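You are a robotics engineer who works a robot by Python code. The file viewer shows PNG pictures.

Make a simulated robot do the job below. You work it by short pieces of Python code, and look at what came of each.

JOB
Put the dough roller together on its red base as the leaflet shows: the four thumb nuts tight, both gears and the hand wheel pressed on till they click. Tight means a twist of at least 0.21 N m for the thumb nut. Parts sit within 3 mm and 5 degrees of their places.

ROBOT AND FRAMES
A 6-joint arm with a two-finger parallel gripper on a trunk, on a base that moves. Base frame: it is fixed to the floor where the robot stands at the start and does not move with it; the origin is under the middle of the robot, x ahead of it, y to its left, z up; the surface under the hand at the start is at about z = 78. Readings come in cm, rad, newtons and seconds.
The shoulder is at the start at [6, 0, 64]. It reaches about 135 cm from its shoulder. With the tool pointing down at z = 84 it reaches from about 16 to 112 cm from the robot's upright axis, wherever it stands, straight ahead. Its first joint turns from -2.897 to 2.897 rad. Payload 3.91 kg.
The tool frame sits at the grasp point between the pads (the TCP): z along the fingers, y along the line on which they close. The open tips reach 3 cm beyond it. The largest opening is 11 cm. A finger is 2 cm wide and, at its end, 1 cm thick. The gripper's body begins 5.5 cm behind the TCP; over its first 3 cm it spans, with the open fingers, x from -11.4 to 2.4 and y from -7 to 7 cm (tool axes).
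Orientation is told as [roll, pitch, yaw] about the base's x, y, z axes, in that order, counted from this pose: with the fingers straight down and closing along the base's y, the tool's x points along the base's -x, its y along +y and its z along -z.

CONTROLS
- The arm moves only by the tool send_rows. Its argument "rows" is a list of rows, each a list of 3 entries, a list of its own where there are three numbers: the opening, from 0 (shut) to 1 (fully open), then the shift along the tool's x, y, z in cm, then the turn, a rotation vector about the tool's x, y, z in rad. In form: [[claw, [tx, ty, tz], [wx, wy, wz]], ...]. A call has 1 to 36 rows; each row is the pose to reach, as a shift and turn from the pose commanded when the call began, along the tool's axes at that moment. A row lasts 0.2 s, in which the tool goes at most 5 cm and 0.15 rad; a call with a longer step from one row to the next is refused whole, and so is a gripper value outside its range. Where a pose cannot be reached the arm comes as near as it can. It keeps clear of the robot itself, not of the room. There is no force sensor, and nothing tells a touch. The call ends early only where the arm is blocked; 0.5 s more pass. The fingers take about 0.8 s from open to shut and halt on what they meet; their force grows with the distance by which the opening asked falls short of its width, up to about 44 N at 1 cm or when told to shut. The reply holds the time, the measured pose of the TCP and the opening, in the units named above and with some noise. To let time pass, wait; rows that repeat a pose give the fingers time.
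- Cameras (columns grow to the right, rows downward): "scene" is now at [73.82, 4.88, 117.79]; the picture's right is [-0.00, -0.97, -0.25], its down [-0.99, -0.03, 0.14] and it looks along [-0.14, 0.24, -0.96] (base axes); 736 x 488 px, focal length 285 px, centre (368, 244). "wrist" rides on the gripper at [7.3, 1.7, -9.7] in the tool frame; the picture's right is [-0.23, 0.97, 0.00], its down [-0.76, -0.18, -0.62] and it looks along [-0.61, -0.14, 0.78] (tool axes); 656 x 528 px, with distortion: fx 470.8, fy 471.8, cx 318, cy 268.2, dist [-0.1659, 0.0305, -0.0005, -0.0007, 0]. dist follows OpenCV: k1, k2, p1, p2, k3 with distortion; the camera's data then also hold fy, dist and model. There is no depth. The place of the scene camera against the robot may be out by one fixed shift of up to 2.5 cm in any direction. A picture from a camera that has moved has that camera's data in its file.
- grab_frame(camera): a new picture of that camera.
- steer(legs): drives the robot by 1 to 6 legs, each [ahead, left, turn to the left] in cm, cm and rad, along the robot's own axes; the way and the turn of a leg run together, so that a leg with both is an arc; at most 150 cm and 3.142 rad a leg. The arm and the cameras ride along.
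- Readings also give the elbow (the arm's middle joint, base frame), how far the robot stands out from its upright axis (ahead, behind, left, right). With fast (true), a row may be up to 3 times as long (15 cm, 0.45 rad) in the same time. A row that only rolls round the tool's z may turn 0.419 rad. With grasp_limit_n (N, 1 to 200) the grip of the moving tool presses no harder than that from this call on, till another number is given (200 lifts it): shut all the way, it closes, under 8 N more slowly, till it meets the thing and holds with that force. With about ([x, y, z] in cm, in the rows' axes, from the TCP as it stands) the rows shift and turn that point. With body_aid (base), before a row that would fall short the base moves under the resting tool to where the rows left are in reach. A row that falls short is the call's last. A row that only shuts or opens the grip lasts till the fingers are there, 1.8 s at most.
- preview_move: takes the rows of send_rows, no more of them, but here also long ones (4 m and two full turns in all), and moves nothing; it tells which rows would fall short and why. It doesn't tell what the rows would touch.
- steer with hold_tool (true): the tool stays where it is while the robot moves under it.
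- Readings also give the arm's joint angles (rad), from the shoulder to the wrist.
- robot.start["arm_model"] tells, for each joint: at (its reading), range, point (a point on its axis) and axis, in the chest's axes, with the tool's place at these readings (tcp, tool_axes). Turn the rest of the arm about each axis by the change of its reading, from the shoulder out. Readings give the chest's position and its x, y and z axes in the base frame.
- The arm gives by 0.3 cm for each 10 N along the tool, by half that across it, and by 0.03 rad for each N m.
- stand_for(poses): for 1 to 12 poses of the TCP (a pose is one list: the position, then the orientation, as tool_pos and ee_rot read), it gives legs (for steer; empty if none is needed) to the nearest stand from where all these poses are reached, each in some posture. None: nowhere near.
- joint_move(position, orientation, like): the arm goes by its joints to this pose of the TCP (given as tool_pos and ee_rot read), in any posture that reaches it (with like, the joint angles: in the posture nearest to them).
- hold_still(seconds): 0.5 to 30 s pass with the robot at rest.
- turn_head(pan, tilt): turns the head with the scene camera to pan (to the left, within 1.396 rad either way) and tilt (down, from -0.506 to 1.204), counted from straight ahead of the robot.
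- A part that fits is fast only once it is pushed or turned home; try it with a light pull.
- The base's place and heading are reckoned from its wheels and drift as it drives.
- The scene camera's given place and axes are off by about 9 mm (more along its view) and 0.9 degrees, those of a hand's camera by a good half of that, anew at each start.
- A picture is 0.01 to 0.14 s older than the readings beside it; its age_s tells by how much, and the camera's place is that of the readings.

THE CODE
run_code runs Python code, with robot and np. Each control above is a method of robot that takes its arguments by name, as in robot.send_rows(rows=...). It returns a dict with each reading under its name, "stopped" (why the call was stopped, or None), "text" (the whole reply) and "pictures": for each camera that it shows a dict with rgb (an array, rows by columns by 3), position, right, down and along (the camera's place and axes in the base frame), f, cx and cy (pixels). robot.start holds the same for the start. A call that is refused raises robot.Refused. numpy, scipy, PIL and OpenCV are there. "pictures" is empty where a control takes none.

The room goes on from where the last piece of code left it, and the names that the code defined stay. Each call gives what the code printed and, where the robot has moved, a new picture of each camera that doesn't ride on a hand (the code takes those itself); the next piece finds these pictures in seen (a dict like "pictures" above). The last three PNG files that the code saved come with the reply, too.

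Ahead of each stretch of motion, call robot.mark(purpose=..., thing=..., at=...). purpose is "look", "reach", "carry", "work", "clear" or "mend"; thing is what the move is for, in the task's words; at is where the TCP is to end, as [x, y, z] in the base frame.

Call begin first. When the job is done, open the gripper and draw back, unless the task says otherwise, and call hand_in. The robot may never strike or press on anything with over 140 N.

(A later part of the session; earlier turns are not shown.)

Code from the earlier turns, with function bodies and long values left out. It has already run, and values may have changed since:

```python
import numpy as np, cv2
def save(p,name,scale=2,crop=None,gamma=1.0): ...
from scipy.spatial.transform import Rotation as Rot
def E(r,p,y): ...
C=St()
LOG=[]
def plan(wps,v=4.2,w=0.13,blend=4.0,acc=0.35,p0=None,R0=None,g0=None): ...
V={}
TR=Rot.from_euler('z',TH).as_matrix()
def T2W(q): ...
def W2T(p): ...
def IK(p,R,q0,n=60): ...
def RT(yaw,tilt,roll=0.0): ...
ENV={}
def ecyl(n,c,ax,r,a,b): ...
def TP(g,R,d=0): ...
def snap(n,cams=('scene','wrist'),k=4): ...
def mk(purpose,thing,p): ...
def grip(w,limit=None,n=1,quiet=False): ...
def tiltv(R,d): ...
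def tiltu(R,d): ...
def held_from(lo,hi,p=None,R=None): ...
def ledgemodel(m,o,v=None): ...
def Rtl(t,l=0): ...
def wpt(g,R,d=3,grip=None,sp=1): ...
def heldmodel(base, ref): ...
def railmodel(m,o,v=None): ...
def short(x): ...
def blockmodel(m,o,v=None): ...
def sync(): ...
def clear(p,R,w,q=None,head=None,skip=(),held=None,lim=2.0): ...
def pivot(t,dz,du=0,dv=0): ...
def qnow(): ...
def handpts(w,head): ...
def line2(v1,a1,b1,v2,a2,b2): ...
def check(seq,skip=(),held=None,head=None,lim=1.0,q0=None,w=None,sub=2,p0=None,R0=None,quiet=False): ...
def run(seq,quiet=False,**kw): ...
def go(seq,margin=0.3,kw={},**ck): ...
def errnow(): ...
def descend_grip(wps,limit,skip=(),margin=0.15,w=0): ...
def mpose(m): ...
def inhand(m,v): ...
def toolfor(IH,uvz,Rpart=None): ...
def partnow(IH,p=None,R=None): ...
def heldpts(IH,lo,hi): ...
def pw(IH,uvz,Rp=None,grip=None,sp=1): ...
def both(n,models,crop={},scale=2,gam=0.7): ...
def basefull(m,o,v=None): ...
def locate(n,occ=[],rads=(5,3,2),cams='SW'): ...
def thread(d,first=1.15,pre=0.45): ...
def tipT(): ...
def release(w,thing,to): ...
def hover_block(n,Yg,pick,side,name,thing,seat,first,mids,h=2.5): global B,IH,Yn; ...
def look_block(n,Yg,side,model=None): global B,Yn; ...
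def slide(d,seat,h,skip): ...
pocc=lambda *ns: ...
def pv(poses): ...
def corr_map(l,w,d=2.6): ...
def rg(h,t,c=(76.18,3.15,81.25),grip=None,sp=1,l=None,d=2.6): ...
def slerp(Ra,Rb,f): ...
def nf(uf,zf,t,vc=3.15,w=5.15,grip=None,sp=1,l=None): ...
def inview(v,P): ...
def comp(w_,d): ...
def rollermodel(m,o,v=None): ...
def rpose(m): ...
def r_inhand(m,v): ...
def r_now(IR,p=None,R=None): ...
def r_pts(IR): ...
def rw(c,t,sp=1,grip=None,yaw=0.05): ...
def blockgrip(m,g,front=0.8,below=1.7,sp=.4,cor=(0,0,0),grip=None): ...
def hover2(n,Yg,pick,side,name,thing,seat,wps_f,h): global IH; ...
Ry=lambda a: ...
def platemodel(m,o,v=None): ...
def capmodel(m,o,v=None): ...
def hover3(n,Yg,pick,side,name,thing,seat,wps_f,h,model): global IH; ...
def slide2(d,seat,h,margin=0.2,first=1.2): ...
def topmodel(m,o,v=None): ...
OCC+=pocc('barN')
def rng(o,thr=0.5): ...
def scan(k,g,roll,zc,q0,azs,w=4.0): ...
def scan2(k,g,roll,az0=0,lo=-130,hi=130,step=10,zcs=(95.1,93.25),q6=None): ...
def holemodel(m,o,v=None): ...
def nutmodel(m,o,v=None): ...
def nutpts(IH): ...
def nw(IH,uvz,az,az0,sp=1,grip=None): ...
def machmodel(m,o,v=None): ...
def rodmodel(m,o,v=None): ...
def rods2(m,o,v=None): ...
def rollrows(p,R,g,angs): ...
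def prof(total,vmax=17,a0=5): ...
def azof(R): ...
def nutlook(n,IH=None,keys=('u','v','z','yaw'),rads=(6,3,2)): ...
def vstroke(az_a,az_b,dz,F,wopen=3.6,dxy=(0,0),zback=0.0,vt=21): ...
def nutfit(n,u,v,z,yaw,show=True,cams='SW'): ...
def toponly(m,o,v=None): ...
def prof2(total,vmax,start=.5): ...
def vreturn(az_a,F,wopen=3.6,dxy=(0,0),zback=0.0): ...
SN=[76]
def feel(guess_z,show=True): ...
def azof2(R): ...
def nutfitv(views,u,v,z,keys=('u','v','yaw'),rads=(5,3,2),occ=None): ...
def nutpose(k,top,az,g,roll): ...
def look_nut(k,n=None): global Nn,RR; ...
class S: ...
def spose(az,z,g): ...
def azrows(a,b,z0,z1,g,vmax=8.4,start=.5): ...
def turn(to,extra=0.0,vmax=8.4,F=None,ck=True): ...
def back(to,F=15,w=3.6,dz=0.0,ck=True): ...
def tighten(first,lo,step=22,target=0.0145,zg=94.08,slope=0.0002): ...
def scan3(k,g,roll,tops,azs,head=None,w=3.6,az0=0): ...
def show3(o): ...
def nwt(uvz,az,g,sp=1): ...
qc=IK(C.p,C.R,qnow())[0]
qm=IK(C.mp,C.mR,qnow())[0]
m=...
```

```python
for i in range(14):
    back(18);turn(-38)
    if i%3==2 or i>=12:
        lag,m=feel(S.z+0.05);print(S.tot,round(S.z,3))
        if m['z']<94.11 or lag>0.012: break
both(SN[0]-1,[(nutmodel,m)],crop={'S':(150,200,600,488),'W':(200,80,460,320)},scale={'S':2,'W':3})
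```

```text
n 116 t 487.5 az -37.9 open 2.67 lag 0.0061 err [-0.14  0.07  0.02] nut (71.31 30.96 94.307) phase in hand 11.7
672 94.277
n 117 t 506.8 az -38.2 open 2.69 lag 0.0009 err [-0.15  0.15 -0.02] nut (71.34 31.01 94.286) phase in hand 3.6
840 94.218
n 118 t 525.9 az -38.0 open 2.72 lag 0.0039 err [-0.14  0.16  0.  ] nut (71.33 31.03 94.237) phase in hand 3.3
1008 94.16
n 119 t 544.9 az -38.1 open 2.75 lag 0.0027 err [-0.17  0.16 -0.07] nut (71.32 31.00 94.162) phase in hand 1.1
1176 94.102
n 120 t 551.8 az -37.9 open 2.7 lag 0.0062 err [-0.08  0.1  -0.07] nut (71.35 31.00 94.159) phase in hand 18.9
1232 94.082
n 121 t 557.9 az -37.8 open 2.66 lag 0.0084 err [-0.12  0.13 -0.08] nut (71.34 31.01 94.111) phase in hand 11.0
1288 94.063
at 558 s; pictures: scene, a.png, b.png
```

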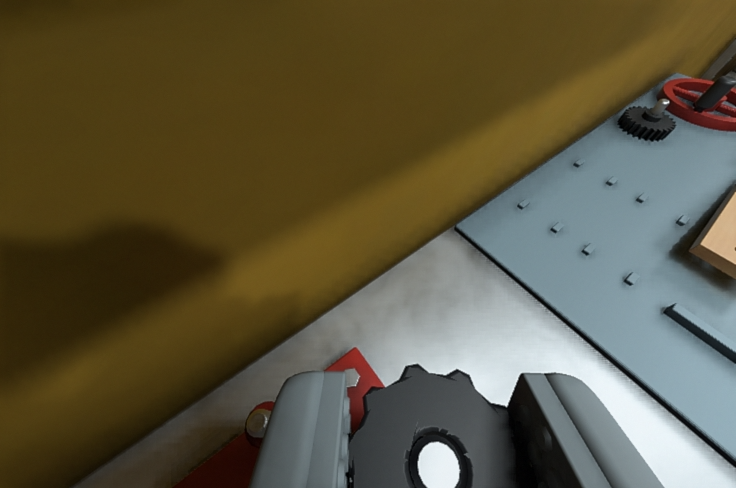

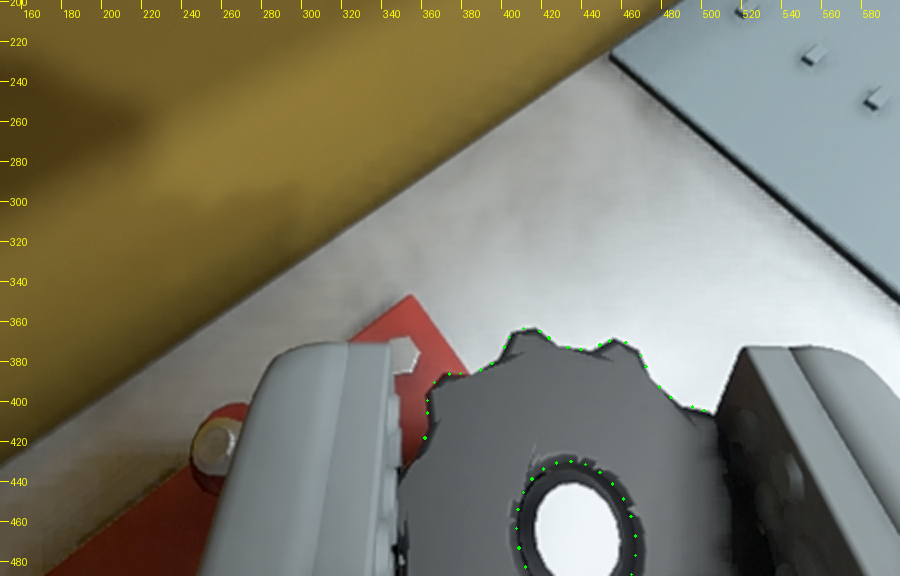

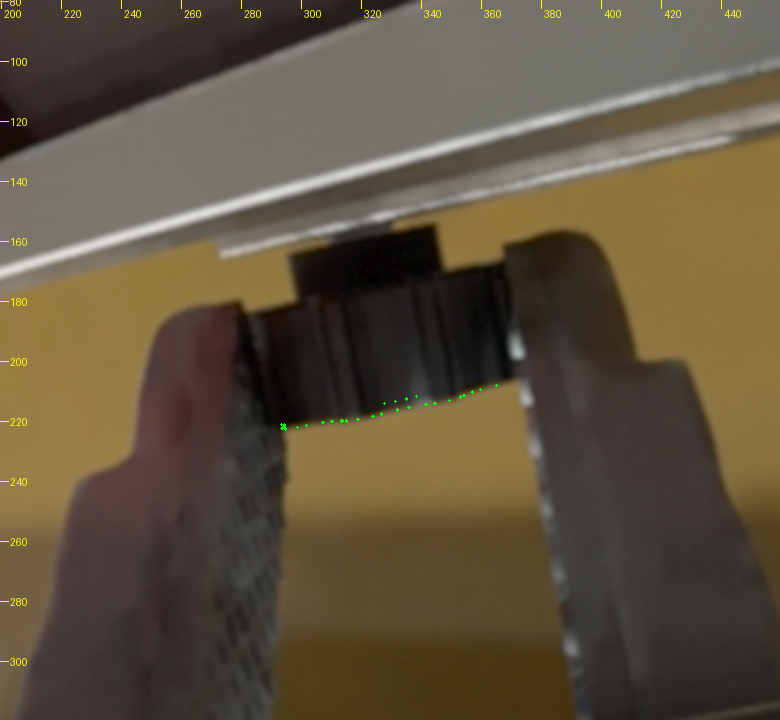

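```python
for i in range(2):
    back(16.5);turn(-38);lag,m=feel(S.z+0.05);print(S.tot,round(S.z,3))
both(SN[0]-1,[(nutmodel,m)],crop={'S':(150,200,600,488),'W':(260,130,400,240)},scale={'S':2,'W':6})
```

```text
n 122 t 564.1 az -37.9 open 2.71 lag 0.0061 err [-0.15  0.09 -0.09] nut (71.30 30.96 94.087) phase in hand 2.5
1342.5 94.044
n 123 t 570.6 az -38.0 open 2.75 lag 0.0033 err [-0.13  0.16 -0.05] nut (71.32 31.02 94.132) phase in hand 27.7
1397.0 94.025
at 571 s; pictures: scene, a.png, b.png
```

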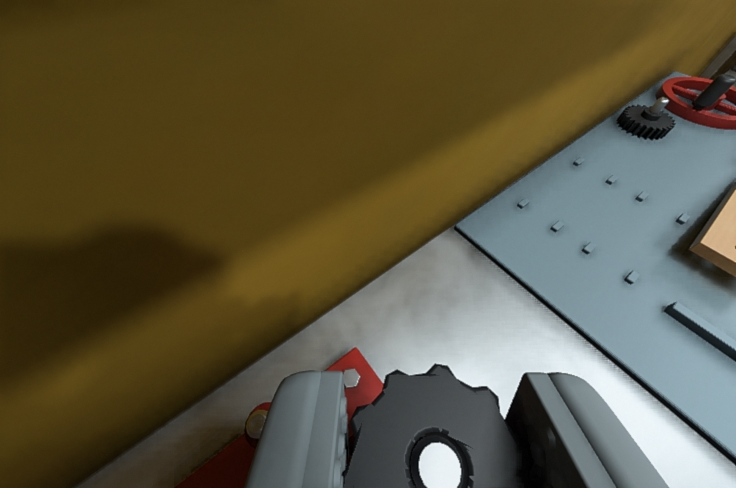

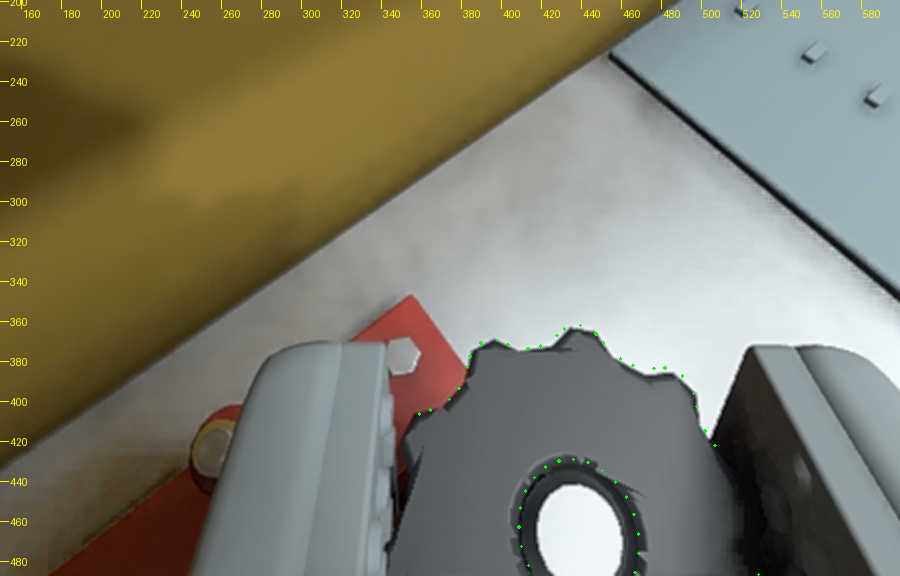

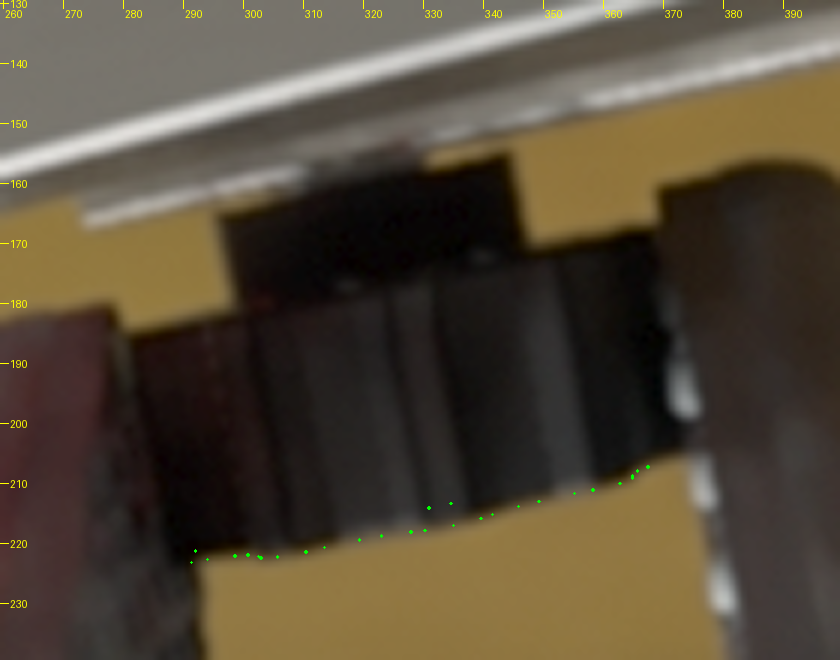

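```python
def flat_az(m,hi):
    a=(m['yaw']-11.5)%36
    return a+36*np.floor((hi-a)/36)
for i in range(2):
    a=flat_az(m,20);print('flat az',a)
    back(a);turn(-38);lag,m=feel(94.08);print(S.tot,round(S.z,3))
    if lag>0.011: break
both(SN[0]-1,[(nutmodel,m)],crop={'S':(150,200,600,488),'W':(260,130,400,240)},scale={'S':2,'W':6})
```

```text
flat az 14.132755145211807
n 124 t 576.1 az -38.0 open 2.66 lag 0.0048 err [ 0.    0.1  -0.11] nut (71.37 31.01 94.053) phase in hand 11.3
1449.1327551452118 94.007
flat az -2.1645636589257933
n 125 t 580.8 az -38.0 open 2.67 lag 0.0044 err [ 0.01  0.02 -0.08] nut (71.34 30.97 94.048) phase in hand 20.1
1484.968191486286 93.994
at 581 s; pictures: scene, a.png, b.png
```

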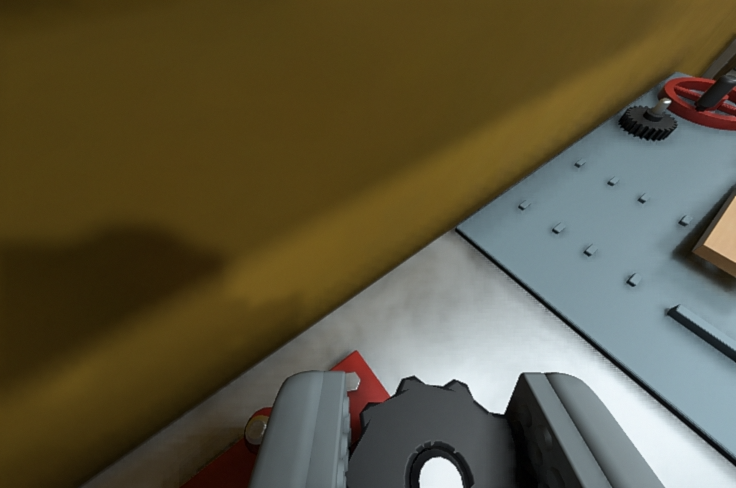

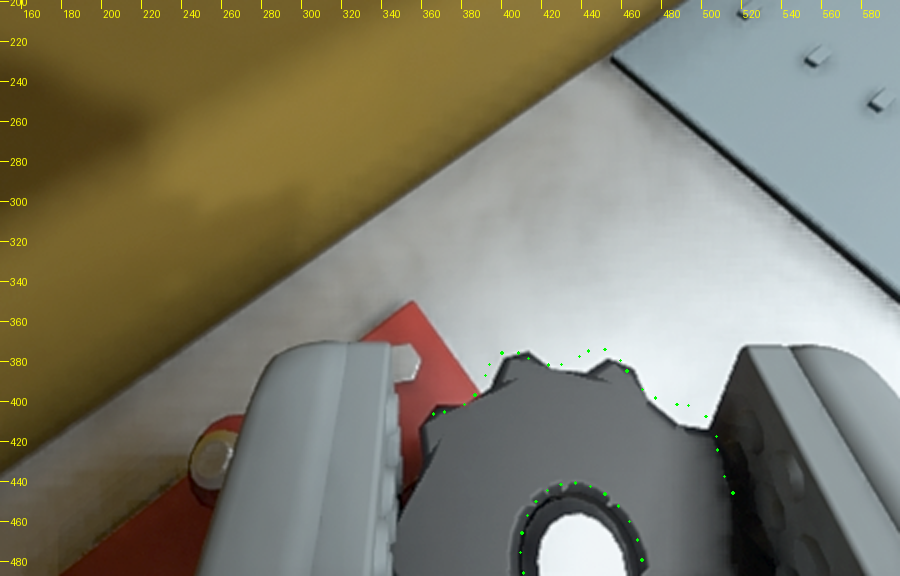

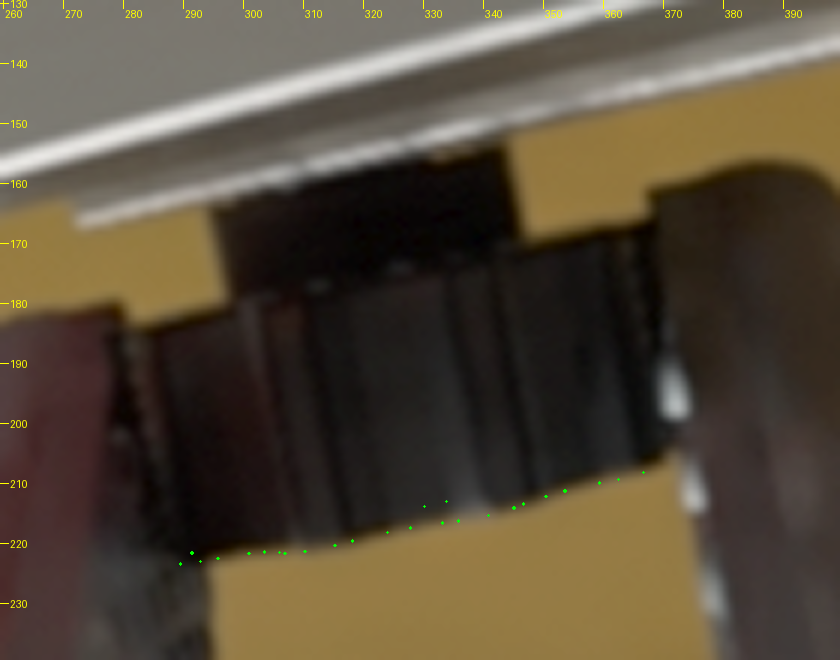

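```python
back(-2,F=32,dz=0.03);print(C.last['opening'])
turn(-38,vmax=6);lag,m=feel(94.06);print(S.tot,round(S.z,3))
both(SN[0]-1,[(nutmodel,m)],crop={'S':(150,200,600,488),'W':(260,130,400,240)},scale={'S':2,'W':6})
```

```text
2.64
n 126 t 586.1 az -38.0 open 2.64 lag 0.0038 err [-0.01  0.06 -0.13] nut (71.31 31.02 94.022) phase in hand 11.5
1520.968191486286 94.012
at 586 s; pictures: scene, a.png, b.png
```

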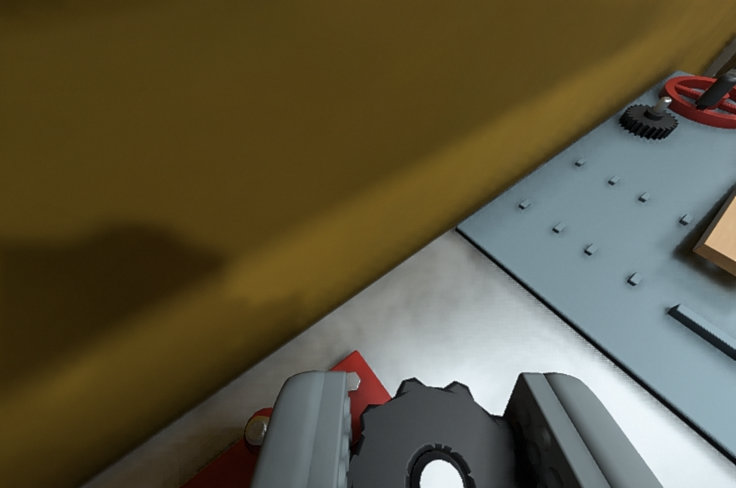

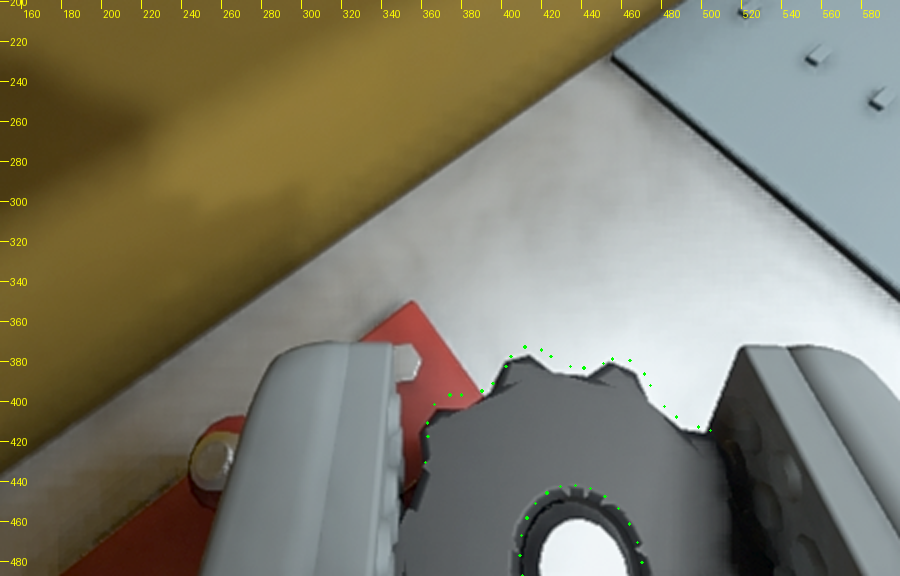

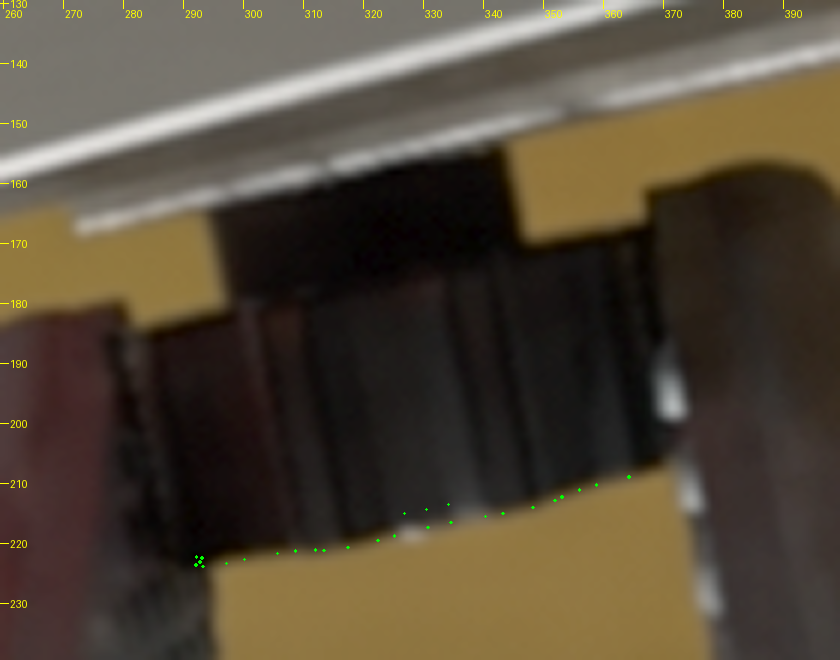

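```python
back(-2,F=32,dz=0.03);print(C.last['opening'])
turn(-38,vmax=6);lag,m=feel(94.06);print(S.tot,round(S.z,3))
both(SN[0]-1,[(nutmodel,m)],crop={'S':(150,200,600,488),'W':(260,130,400,240)},scale={'S':2,'W':6})
```

```text
2.64
n 127 t 590.9 az -37.8 open 2.63 lag 0.0072 err [-0.03  0.   -0.02] nut (71.34 30.99 94.085) phase in hand 11.8
1556.968191486286 94.029
at 591 s; pictures: scene, a.png, b.png
```

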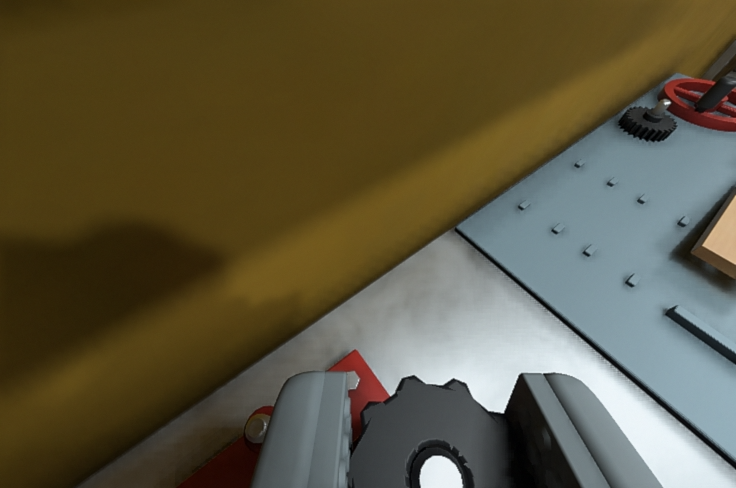

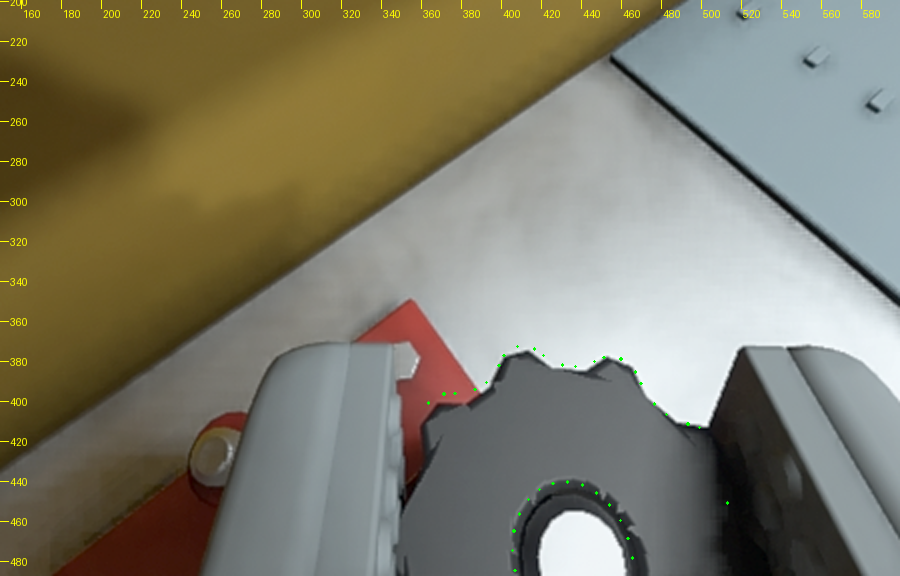

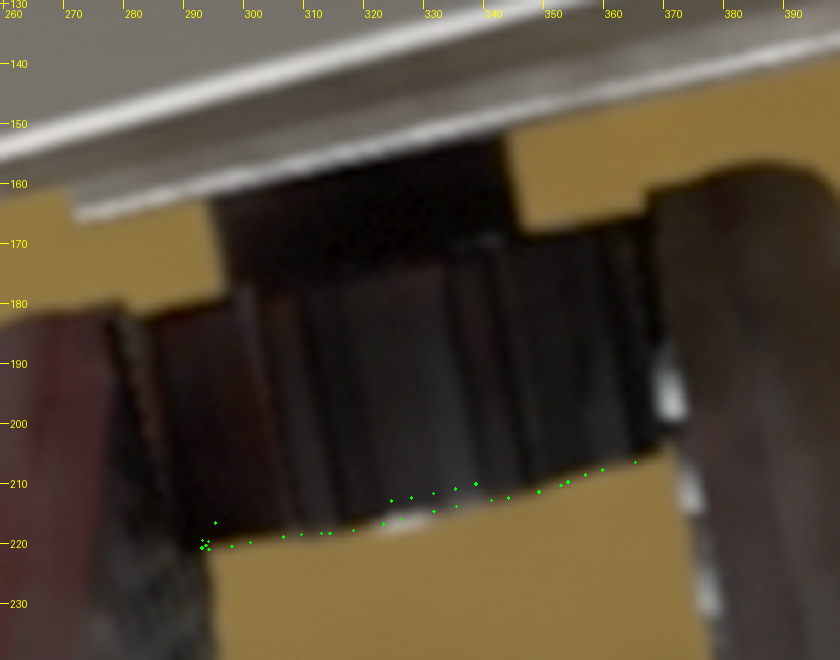

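```python
back(-2,F=32,dz=0.0);print(C.last['opening'])
turn(-22,vmax=6);lag,m=feel(94.06);print(S.tot,round(S.z,3))
if lag<0.017 and C.last['opening']<2.67:
    turn(-38,vmax=6);lag,m=feel(94.06);print(S.tot,round(S.z,3))
both(SN[0]-1,[(nutmodel,m)],crop={'S':(150,200,600,488),'W':(260,130,400,240)},scale={'S':2,'W':6})
```

```text
2.64
n 128 t 595.4 az -22.1 open 2.64 lag 0.0024 err [ 0.05  0.03 -0.11] nut (71.34 30.97 94.014) phase in hand 13.2
1576.968191486286 94.022
n 129 t 596.7 az -37.8 open 2.63 lag 0.0085 err [ 0.04 -0.02 -0.08] nut (71.37 31.00 94.039) phase in hand 11.6
1592.968191486286 94.017
at 597 s; pictures: scene, a.png, b.png
```

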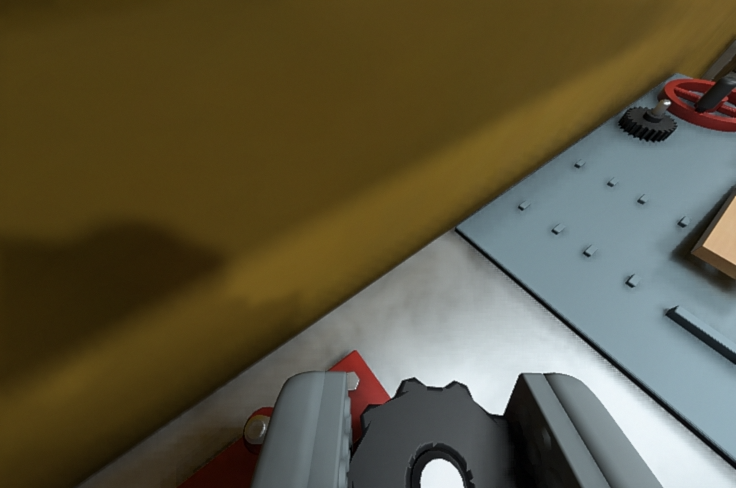

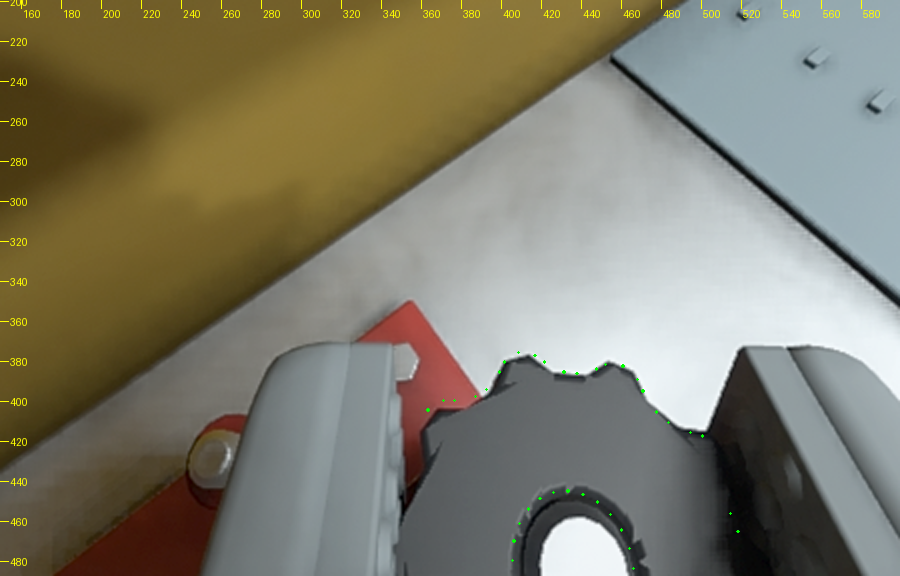

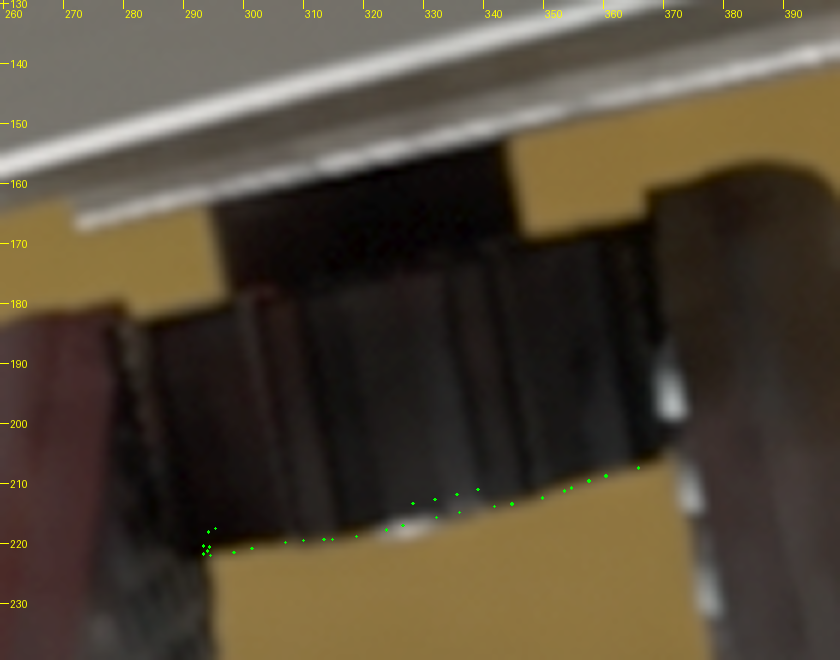

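```python
back(-2,F=32,dz=0.02);print(C.last['opening'])
turn(-22,vmax=6);lag,m=feel(94.06);print(S.tot,round(S.z,3))
if lag<0.0145 and C.last['opening']<2.68:
    turn(-38,vmax=6);lag,m=feel(94.06);print(S.tot,round(S.z,3))
both(SN[0]-1,[(nutmodel,m)],crop={'S':(150,200,600,488),'W':(260,130,400,240)},scale={'S':2,'W':6})
```

```text
2.63
n 130 t 602.5 az -21.9 open 2.63 lag 0.0061 err [ 0.05 -0.05 -0.09] nut (71.30 30.95 93.968) phase in hand 14.0
1612.968191486286 94.03
n 131 t 604.0 az -37.7 open 2.63 lag 0.0086 err [ 0.1  -0.01 -0.06] nut (71.37 30.97 93.989) phase in hand 11.2
1628.968191486286 94.024
at 604 s; pictures: scene, a.png, b.png
```

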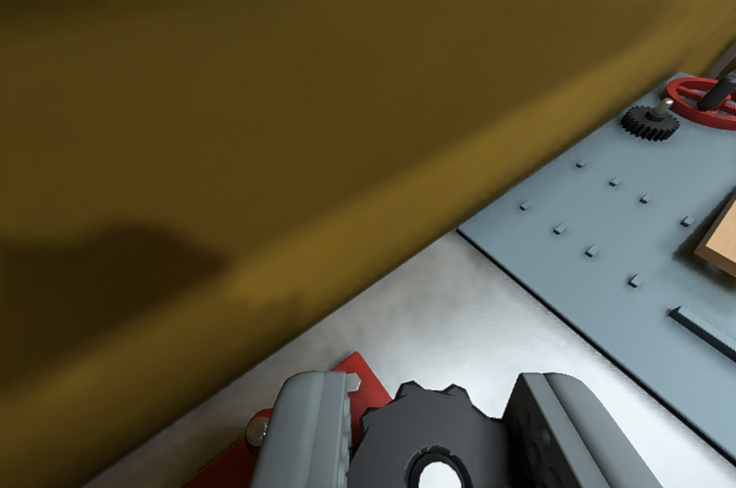

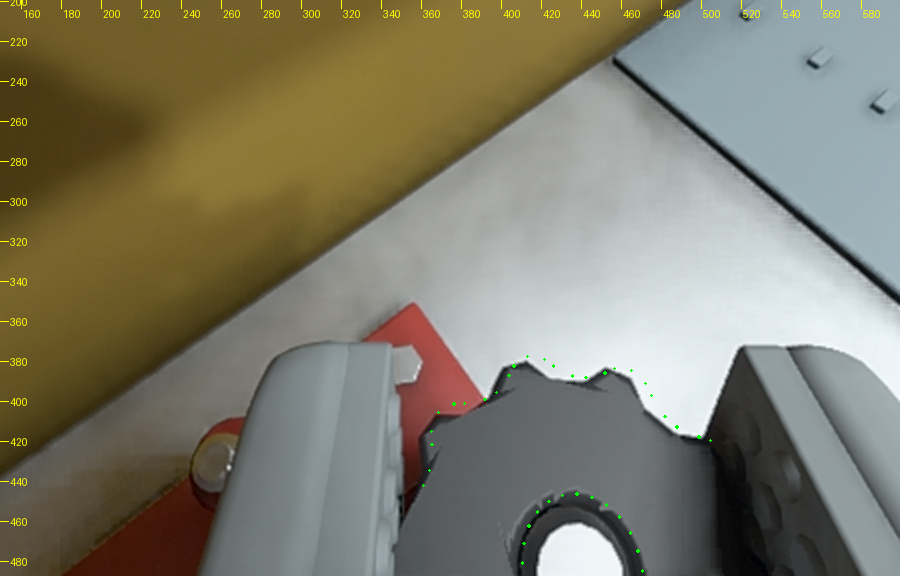

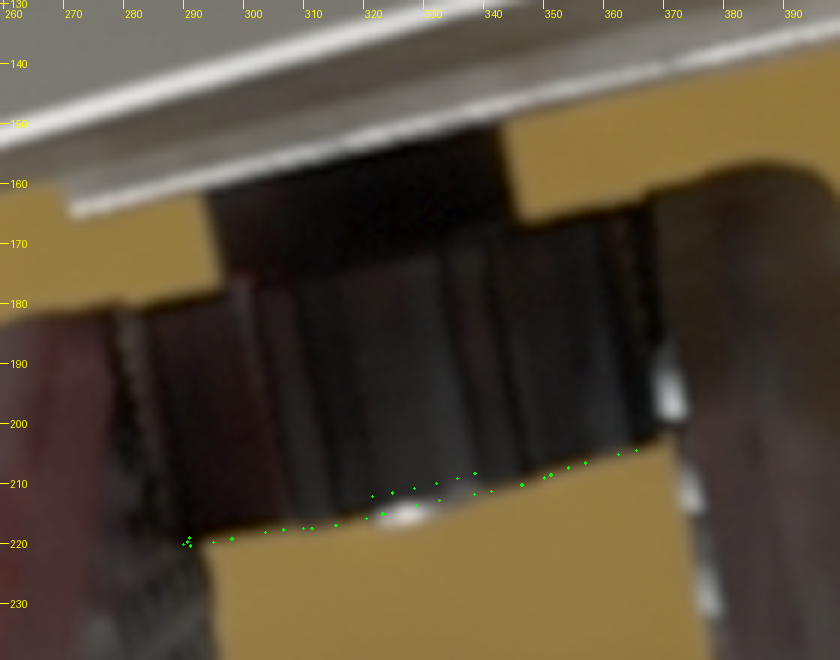

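```python
back(-2,F=32,dz=-0.02);print(C.last['opening'])
turn(-22,vmax=6);lag,m=feel(94.04);print(S.tot,round(S.z,3))
if lag<0.0145 and C.last['opening']<2.68:
    turn(-38,vmax=6);lag,m=feel(94.04);print(S.tot,round(S.z,3))
both(SN[0]-1,[(nutmodel,m)],crop={'S':(150,200,600,488),'W':(260,130,400,240)},scale={'S':2,'W':6})
```

```text
2.64
n 132 t 608.5 az -21.1 open 2.67 lag 0.0207 err [ 0.02  0.   -0.07] nut (71.35 30.97 94.016) phase in hand 21.7
1648.968191486286 93.997
at 608 s; pictures: scene, a.png, b.png
```

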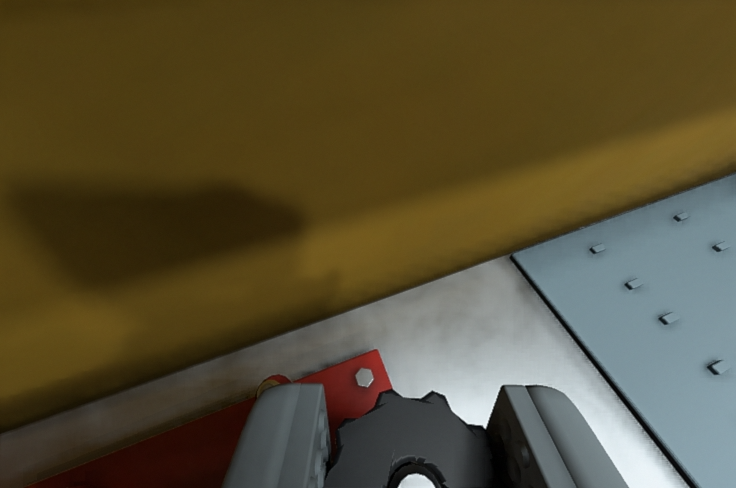

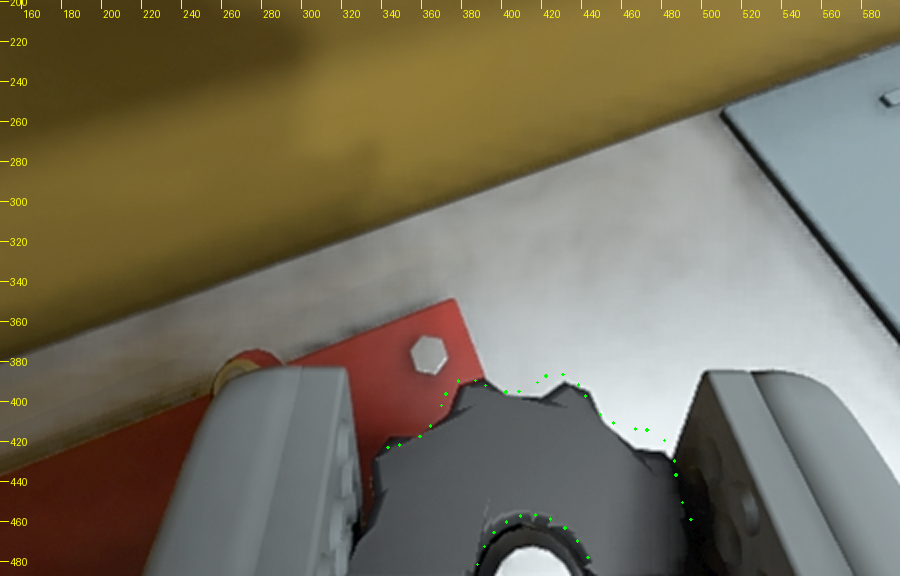

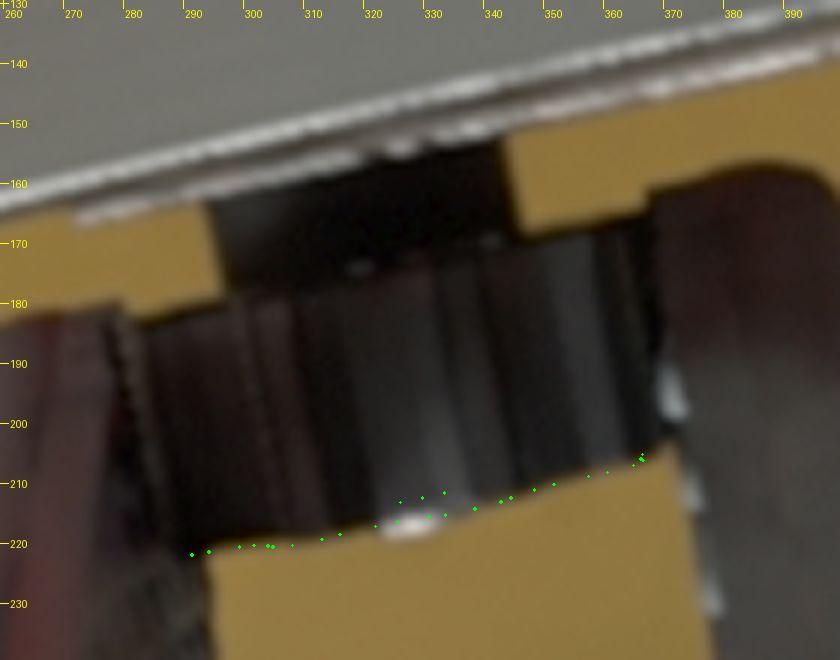

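```python
ecyl('nutFR',(71.35,30.95),2,1.45,92.35,94.25)
print(ENV['nutFL'],ENV['n3'])
print(len(OCC))
```

```text
('c', array([69.9 , 48.47, 92.3 ]), array([72.82, 51.39, 94.1 ]), ((71.36, 49.93), 2, 1.46, 92.3, 94.1)) ('c', array([ 50.49, -28.83,  78.8 ]), array([ 53.41, -25.91,  80.52]), ((np.float64(51.9493048112114), np.float64(-27.368138189744954)), 2, 1.46, 78.8, 80.52))
15
at 608 s; pictures: none, as the robot has not moved
```

```python
azs=list(range(-110,111,10))
for g in (30,40,45,50,55):
    o=scan3('NR',g,0,(94.05,94.5),azs,w=3.6)
    print(g,show3(o));print('   q5',[ (a,round(o[a][2][5],2)) for a in sorted(o)][::2])
```

```text
30 -110:-1.3(wri-ledg) -100:0.0(wri-ledg) -90:1.3 -80:1.1 -70:0.5(hea-ledg) -60:0.0(hea-ledg) -50:-0.3(hea-ledg) -40:-0.5(hea-ledg) -30:-0.5(hea-ledg) -20:-0.4(hea-ledg) -10:-0.2(hea-ledg) 0:0.2(hea-ledg) 10:-0.2(hea-ledg) 20:-0.4(hea-ledg) 30:-0.5(hea-ledg) 40:-0.5(hea-ledg) 50:-0.3(hea-ledg) 60:0.0(hea-ledg) 70:0.5(hea-ledg) 80:1.1 90:-0.1(for-shee) 100:-2.0(for-shee) 110:-3.9(for-shee)
   q5 [(-110, np.float64(1.82)), (-90, np.float64(1.69)), (-70, np.float64(1.52)), (-50, np.float64(1.35)), (-30, np.float64(1.16)), (-10, np.float64(0.98)), (10, np.float64(0.84)), (30, np.float64(0.79)), (50, np.float64(0.86)), (70, np.float64(1.0)), (90, np.float64(1.19)), (110, np.float64(1.38))]
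40 -110:-9.0(joi-) -100:0.9 -90:1.3 -80:1.3 -70:1.0 -60:0.9 -50:1.1 -40:1.3 -30:1.5 -20:1.5 -10:1.5 0:1.5 10:1.5 20:1.5 30:1.5 40:1.3 50:1.1 60:0.9 70:1.0 80:1.2 90:-0.1(for-ledg) 100:-2.6(for-ledg) 110:-5.0(for-shee)
   q5 [(-110, np.float64(1.94)), (-90, np.float64(1.78)), (-70, np.float64(1.58)), (-50, np.float64(1.36)), (-30, np.float64(1.12)), (-10, np.float64(0.87)), (10, np.float64(0.65)), (30, np.float64(0.57)), (50, np.float64(0.69)), (70, np.float64(0.92)), (90, np.float64(1.17)), (110, np.float64(1.41))]
45 -110:-9.0(joi-) -100:0.8 -90:1.3 -80:1.3 -70:1.0 -60:0.9 -50:1.1 -40:1.4 -30:1.5 -20:1.5 -10:1.5 0:1.5 10:1.5 20:1.5 30:1.5 40:1.4 50:1.1 60:0.9 70:1.0 80:1.2 90:-0.1(for-ledg) 100:-2.9(for-ledg) 110:-5.5(for-ledg)
   q5 [(-110, np.float64(2.0)), (-90, np.float64(1.83)), (-70, np.float64(1.62)), (-50, np.float64(1.38)), (-30, np.float64(1.11)), (-10, np.float64(0.83)), (10, np.float64(0.57)), (30, np.float64(0.46)), (50, np.float64(0.61)), (70, np.float64(0.88)), (90, np.float64(1.16)), (110, np.float64(1.43))]
50 -110:-9.0(joi-) -100:-9.0(joi-) -90:1.3 -80:1.3 -70:1.0 -60:0.9 -50:1.1 -40:1.4 -30:1.5 -20:1.5 -10:1.5 0:1.5 10:1.5 20:1.5 30:1.5 40:1.4 50:1.1 60:0.9 70:1.0 80:1.2 90:-0.1(for-ledg) 100:-3.1(for-ledg) 110:-5.1(for-ledg)
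   q5 [(-110, np.float64(2.06)), (-90, np.float64(1.87)), (-70, np.float64(1.65)), (-50, np.float64(1.4)), (-30, np.float64(1.11)), (-10, np.float64(0.8)), (10, np.float64(0.49)), (30, np.float64(0.34)), (50, np.float64(0.55)), (70, np.float64(0.87)), (90, np.float64(1.18)), (110, np.float64(1.45))]
55 -110:-9.0(joi-) -100:-9.0(joi-) -90:1.0 -80:0.7 -70:1.0 -60:1.0 -50:1.1 -40:1.4 -30:1.5 -20:1.5 -10:1.5 0:1.5 10:1.5 20:1.5 30:1.5 40:1.4 50:1.1 60:1.0 70:1.0 80:1.2 90:0.1(for-ledg) 100:-2.7(for-ledg) 110:-3.9(for-ledg)
   q5 [(-110, np.float64(2.12)), (-90, np.float64(1.92)), (-70, np.float64(1.68)), (-50, np.float64(1.42)), (-30, np.float64(1.12)), (-10, np.float64(0.79)), (10, np.float64(0.44)), (30, np.float64(0.23)), (50, np.float64(0.5)), (70, np.float64(0.86)), (90, np.float64(1.19)), (110, np.float64(1.48))]
at 608 s; pictures: none, as the robot has not moved
```

```python
ecyl('nutFR',(71.35,30.95),2,1.46,92.3,94.1)
OCC+=[('c',T2W((71.35,30.95,92.3)),T2W((71.35,30.95,94.3)),1.5)]
uv3=(51.98,-27.33);TIL=44
pg,Rg=nutpose(uv3,80.52,-9,TIL,0)
q,e=IK(pg,Rg,np.array([-.4,0,0,1.9,0,.7,0.]));print(q,e,clear(pg,Rg,4.4,q,None,(),None,1.5))
g0=3.8/11
p1=C.p-C.R[:,2]*6.5
ph=pg-Rg[:,2]*2.0+np.array([0,0,3.0])
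Rm=RT(-15,52,0)
wps=[(p1,C.R,g0,.6),(TP((59,22,97.5),Rm,3),Rm,g0),(TP((52,-20,89),Rg,3),Rg,4.4/11),(ph,Rg,4.4/11)]
seq=[(C.p,C.R,g0)]+plan(wps,g0=g0)
print(check(seq,lim=2.0,skip=(('finger','rodFR'),)))
```

```text
[ 0.5  -0.24  0.    2.38  0.89  0.45 -1.21] 8.832633682895632e-05 {('finger', 'table'): 1.1, ('finger', 'mat'): 0.35, ('finger', 'n3'): 0.7}
22 rows; q end [ 0.52 -0.3   0.    2.34  0.75  0.53 -1.07] margins [1.93 1.01 0.22 1.56 0.96 1.2 ] min|q5| 0.47 max dq 0.3 
  near: ['finger-nutFR 0.40@0', 'finger-barF 0.48@0', 'finger-rodNR 0.93@0', 'finger-capR 1.01@0', 'finger-white 1.90@0']
0.4
at 608 s; pictures: none, as the robot has not moved
```

```python
release(3.8,'far right thumb nut',p1)
mk('reach','last thumb nut',pg)
go(plan(wps),0.3,lim=2.0,skip=(('finger','rodFR'),))
n=SN[0];SN[0]+=1;snap(n)
m3=nutfit(n,uv3[0],uv3[1],80.5,0)
m3b=nutfitv(['S%d'%n,'W%d'%n],uv3[0],uv3[1],80.5)
both(n,[(nutmodel,m3b)],scale=1.5)
```

```text
t 609.2 TCP [69.87 31.35 94.72] open 3.75 err [ 0.12 -0.21 -0.25] [0.006, -0.002, 0.001] q [-0.866, 0.079, 0.0, 1.925, -1.307, 0.972, 1.813] [0.0, -0.41, -0.005]
21 rows; q end [ 0.52 -0.3   0.    2.34  0.75  0.53 -1.07] margins [1.93 1.01 0.22 1.56 0.96 1.2 ] min|q5| 0.47 max dq 0.3 
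  near: ['finger-nutFR 0.40@0', 'finger-barF 0.58@0', 'finger-rodNR 0.93@0', 'finger-capR 1.30@0', 'finger-white 1.90@0']
t 614.6 TCP [ 49.34 -27.12  86.11] open 4.37 err [ 0.   -0.2  -0.37] [0.001, -0.001, -0.0] q [0.517, -0.298, 0.0, 2.347, 0.77, 0.527, -1.091] [0.0, -0.4, -0.005]
snap 133 TCP(table) [ 49.34 -27.11  86.14] meas-cmd(table) [-0.   -0.2  -0.34] [0.0011, -0.001, 0.0007]
nut 133 {'u': 51.966, 'v': -27.34, 'z': 80.465, 'yaw': 2.796} score 134
nut {'u': 51.971, 'v': -27.334, 'z': 80.5, 'yaw': 2.883} score 121
at 615 s; pictures: scene, a.png, b.png
```

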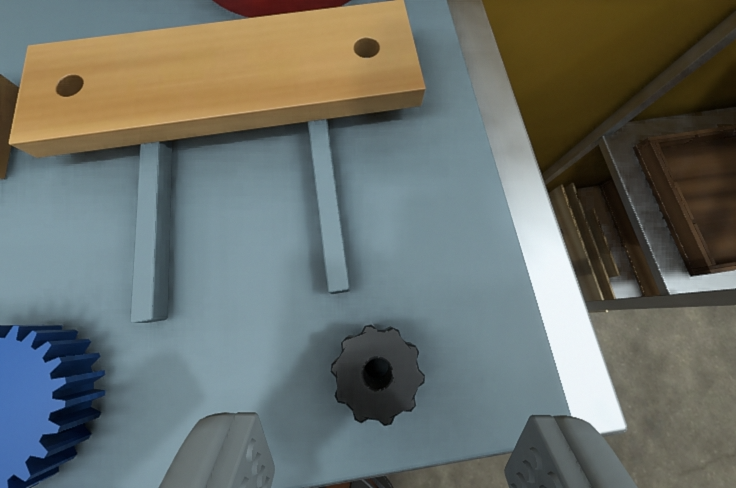

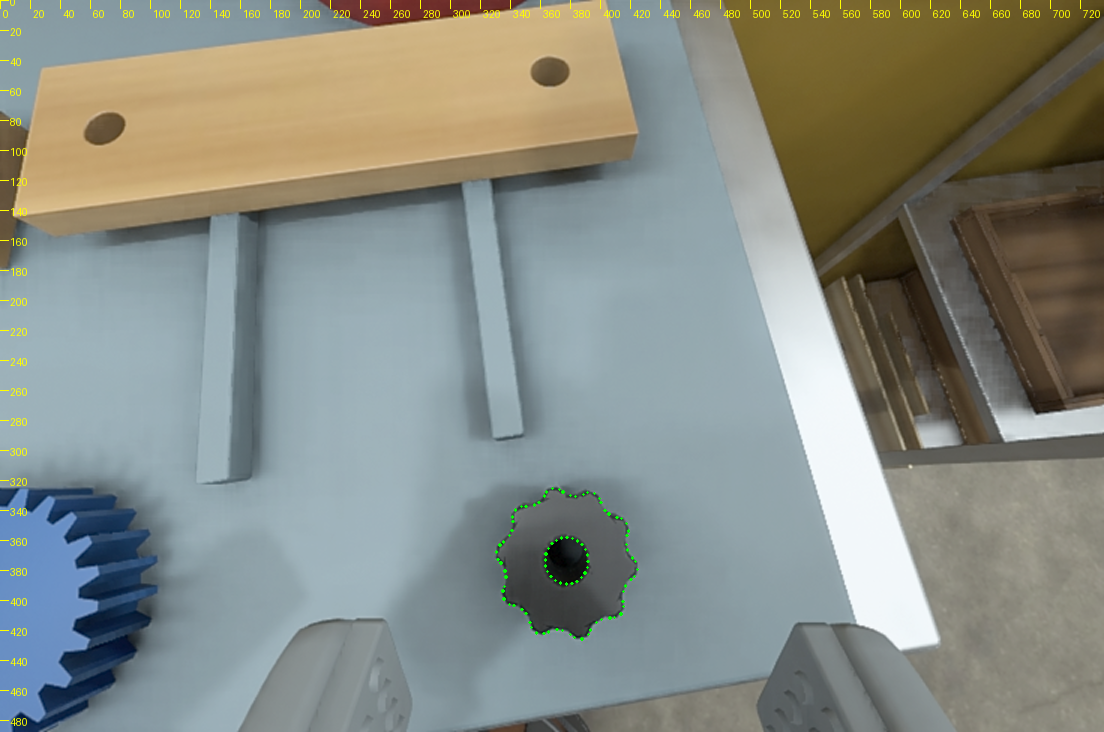

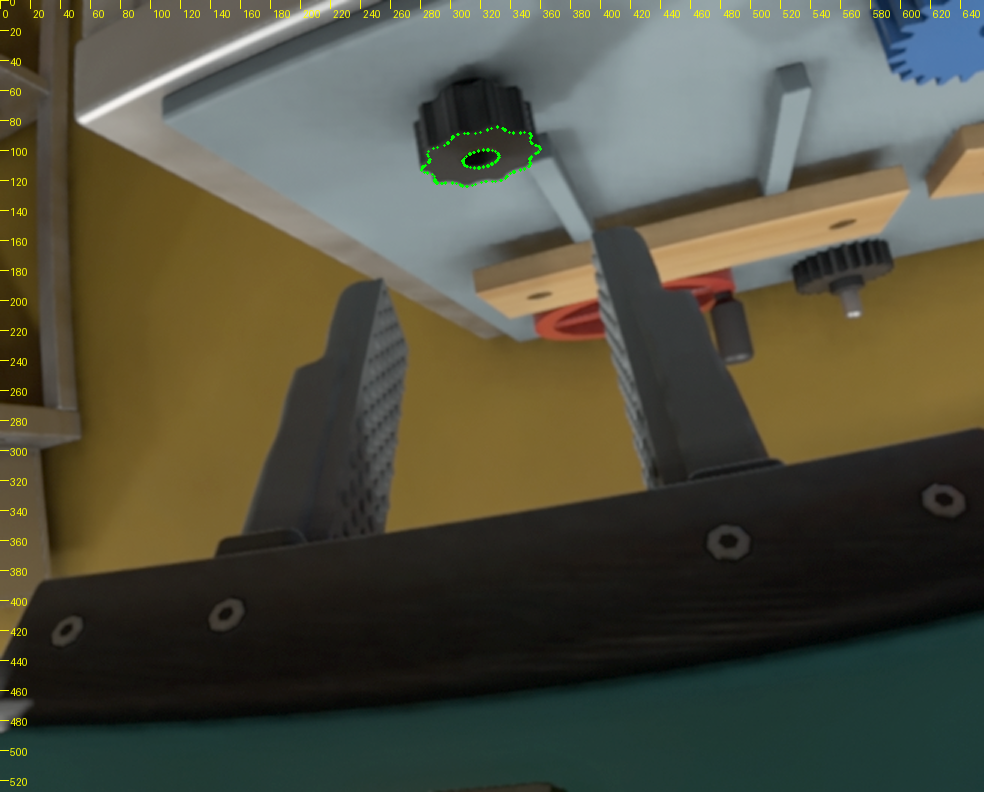

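```python
prev=None
for i,l in enumerate(LOG):
    b=l['robot x, y, heading']
    if prev is None or np.abs(np.array(b)-np.array(prev))[:2].max()>0.06 or abs(b[2]-prev[2])>0.0015: print(i,l['clock'],b,W2T(l['tool_pos']));prev=b
print(len(LOG));print(C.last['text'])
```

```text
0 4.3 [-0.04, -0.42, -0.001] [ 46.31  10.56 123.07]
15 32.5 [-0.07, -0.47, -0.003] [68.41 35.7  84.41]
16 34.6 [0.03, -0.4, -0.005] [68.63 35.71 88.06]
216
clock: 614.6
tool_pos: [53.09, -18.74, 86.11]
ee_rot: [0.001, -0.769, 0.005]
opening: 4.37
joint angles: [0.517, -0.298, 0.0, 2.347, 0.77, 0.527, -1.091]
elbow: [-5.49, 6.44, 121.95]
joints allow a turn about the tool's z of: [4.014, -1.92]
robot x, y, heading: [0.0, -0.4, -0.005]
stands out: [56.5, 30.5, 30.5, 30.5]
chest position: [6.18, -0.09, 63.86]
chest axes: [[1.0, -0.002, -0.0015], [0.002, 1.0, 0.0003], [0.0015, -0.0003, 1.0]]
head pan, tilt: [0.0, 0.499]
at 615 s; pictures: none, as the robot has not moved
```

```python
off=np.array([0.0,0.18,0.28])
az0=2.85-11.5
pg,Rg=nutpose((51.97,-27.335),80.5,az0,TIL,0)
mk('reach','last thumb nut',pg)
go(plan([(pg+T2W(off)+np.array([0,0,1.0])-Rg[:,2]*0.3,Rg,4.2/11,.6),(pg+T2W(off),Rg,4.0/11,.35)],blend=1.0),0.15)
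e=W2T(np.array(C.last['tool_pos'])-pg);print('off target',e)
if np.abs(e).max()<0.25:
    grip(0,15)
    n=SN[0];SN[0]+=1;snap(n)
    Ng3=nutfit(n,51.97,-27.335,80.5,0)
    both(n,[(nutmodel,Ng3)],crop={'S':(150,200,600,488),'W':(200,80,460,320)},scale={'S':2,'W':3})
```

```text
4 rows; q end [ 0.5  -0.24  0.    2.38  0.88  0.46 -1.21] margins [2.35 1.17 0.19 1.98 1.48 1.79] min|q5| 0.46 max dq 0.05 
  near: ['finger-n3 0.31@3', 'finger-mat 0.61@3']
t 616.0 TCP [ 50.85 -27.04  82.05] open 4.08 err [ 0.15 -0.08 -0.25] [0.004, -0.001, -0.002] q [0.494, -0.243, 0.0, 2.384, 0.888, 0.449, -1.211] [0.0, -0.4, -0.005]
off target [0.15 0.1  0.03]
t 617.3 TCP [ 50.79 -27.12  81.97] open 2.66 err [ 0.09 -0.16 -0.33] [0.004, 0.002, -0.001] q [0.496, -0.239, 0.0, 2.382, 0.887, 0.454, -1.215] [0.0, -0.4, -0.005]
snap 134 TCP(table) [ 50.79 -27.14  81.99] meas-cmd(table) [ 0.09 -0.17 -0.31] [0.0027, 0.0025, -0.0006]
nut 134 {'u': 51.968, 'v': -27.328, 'z': 80.506, 'yaw': 6.432} score 69
at 617 s; pictures: scene, a.png, b.png
```

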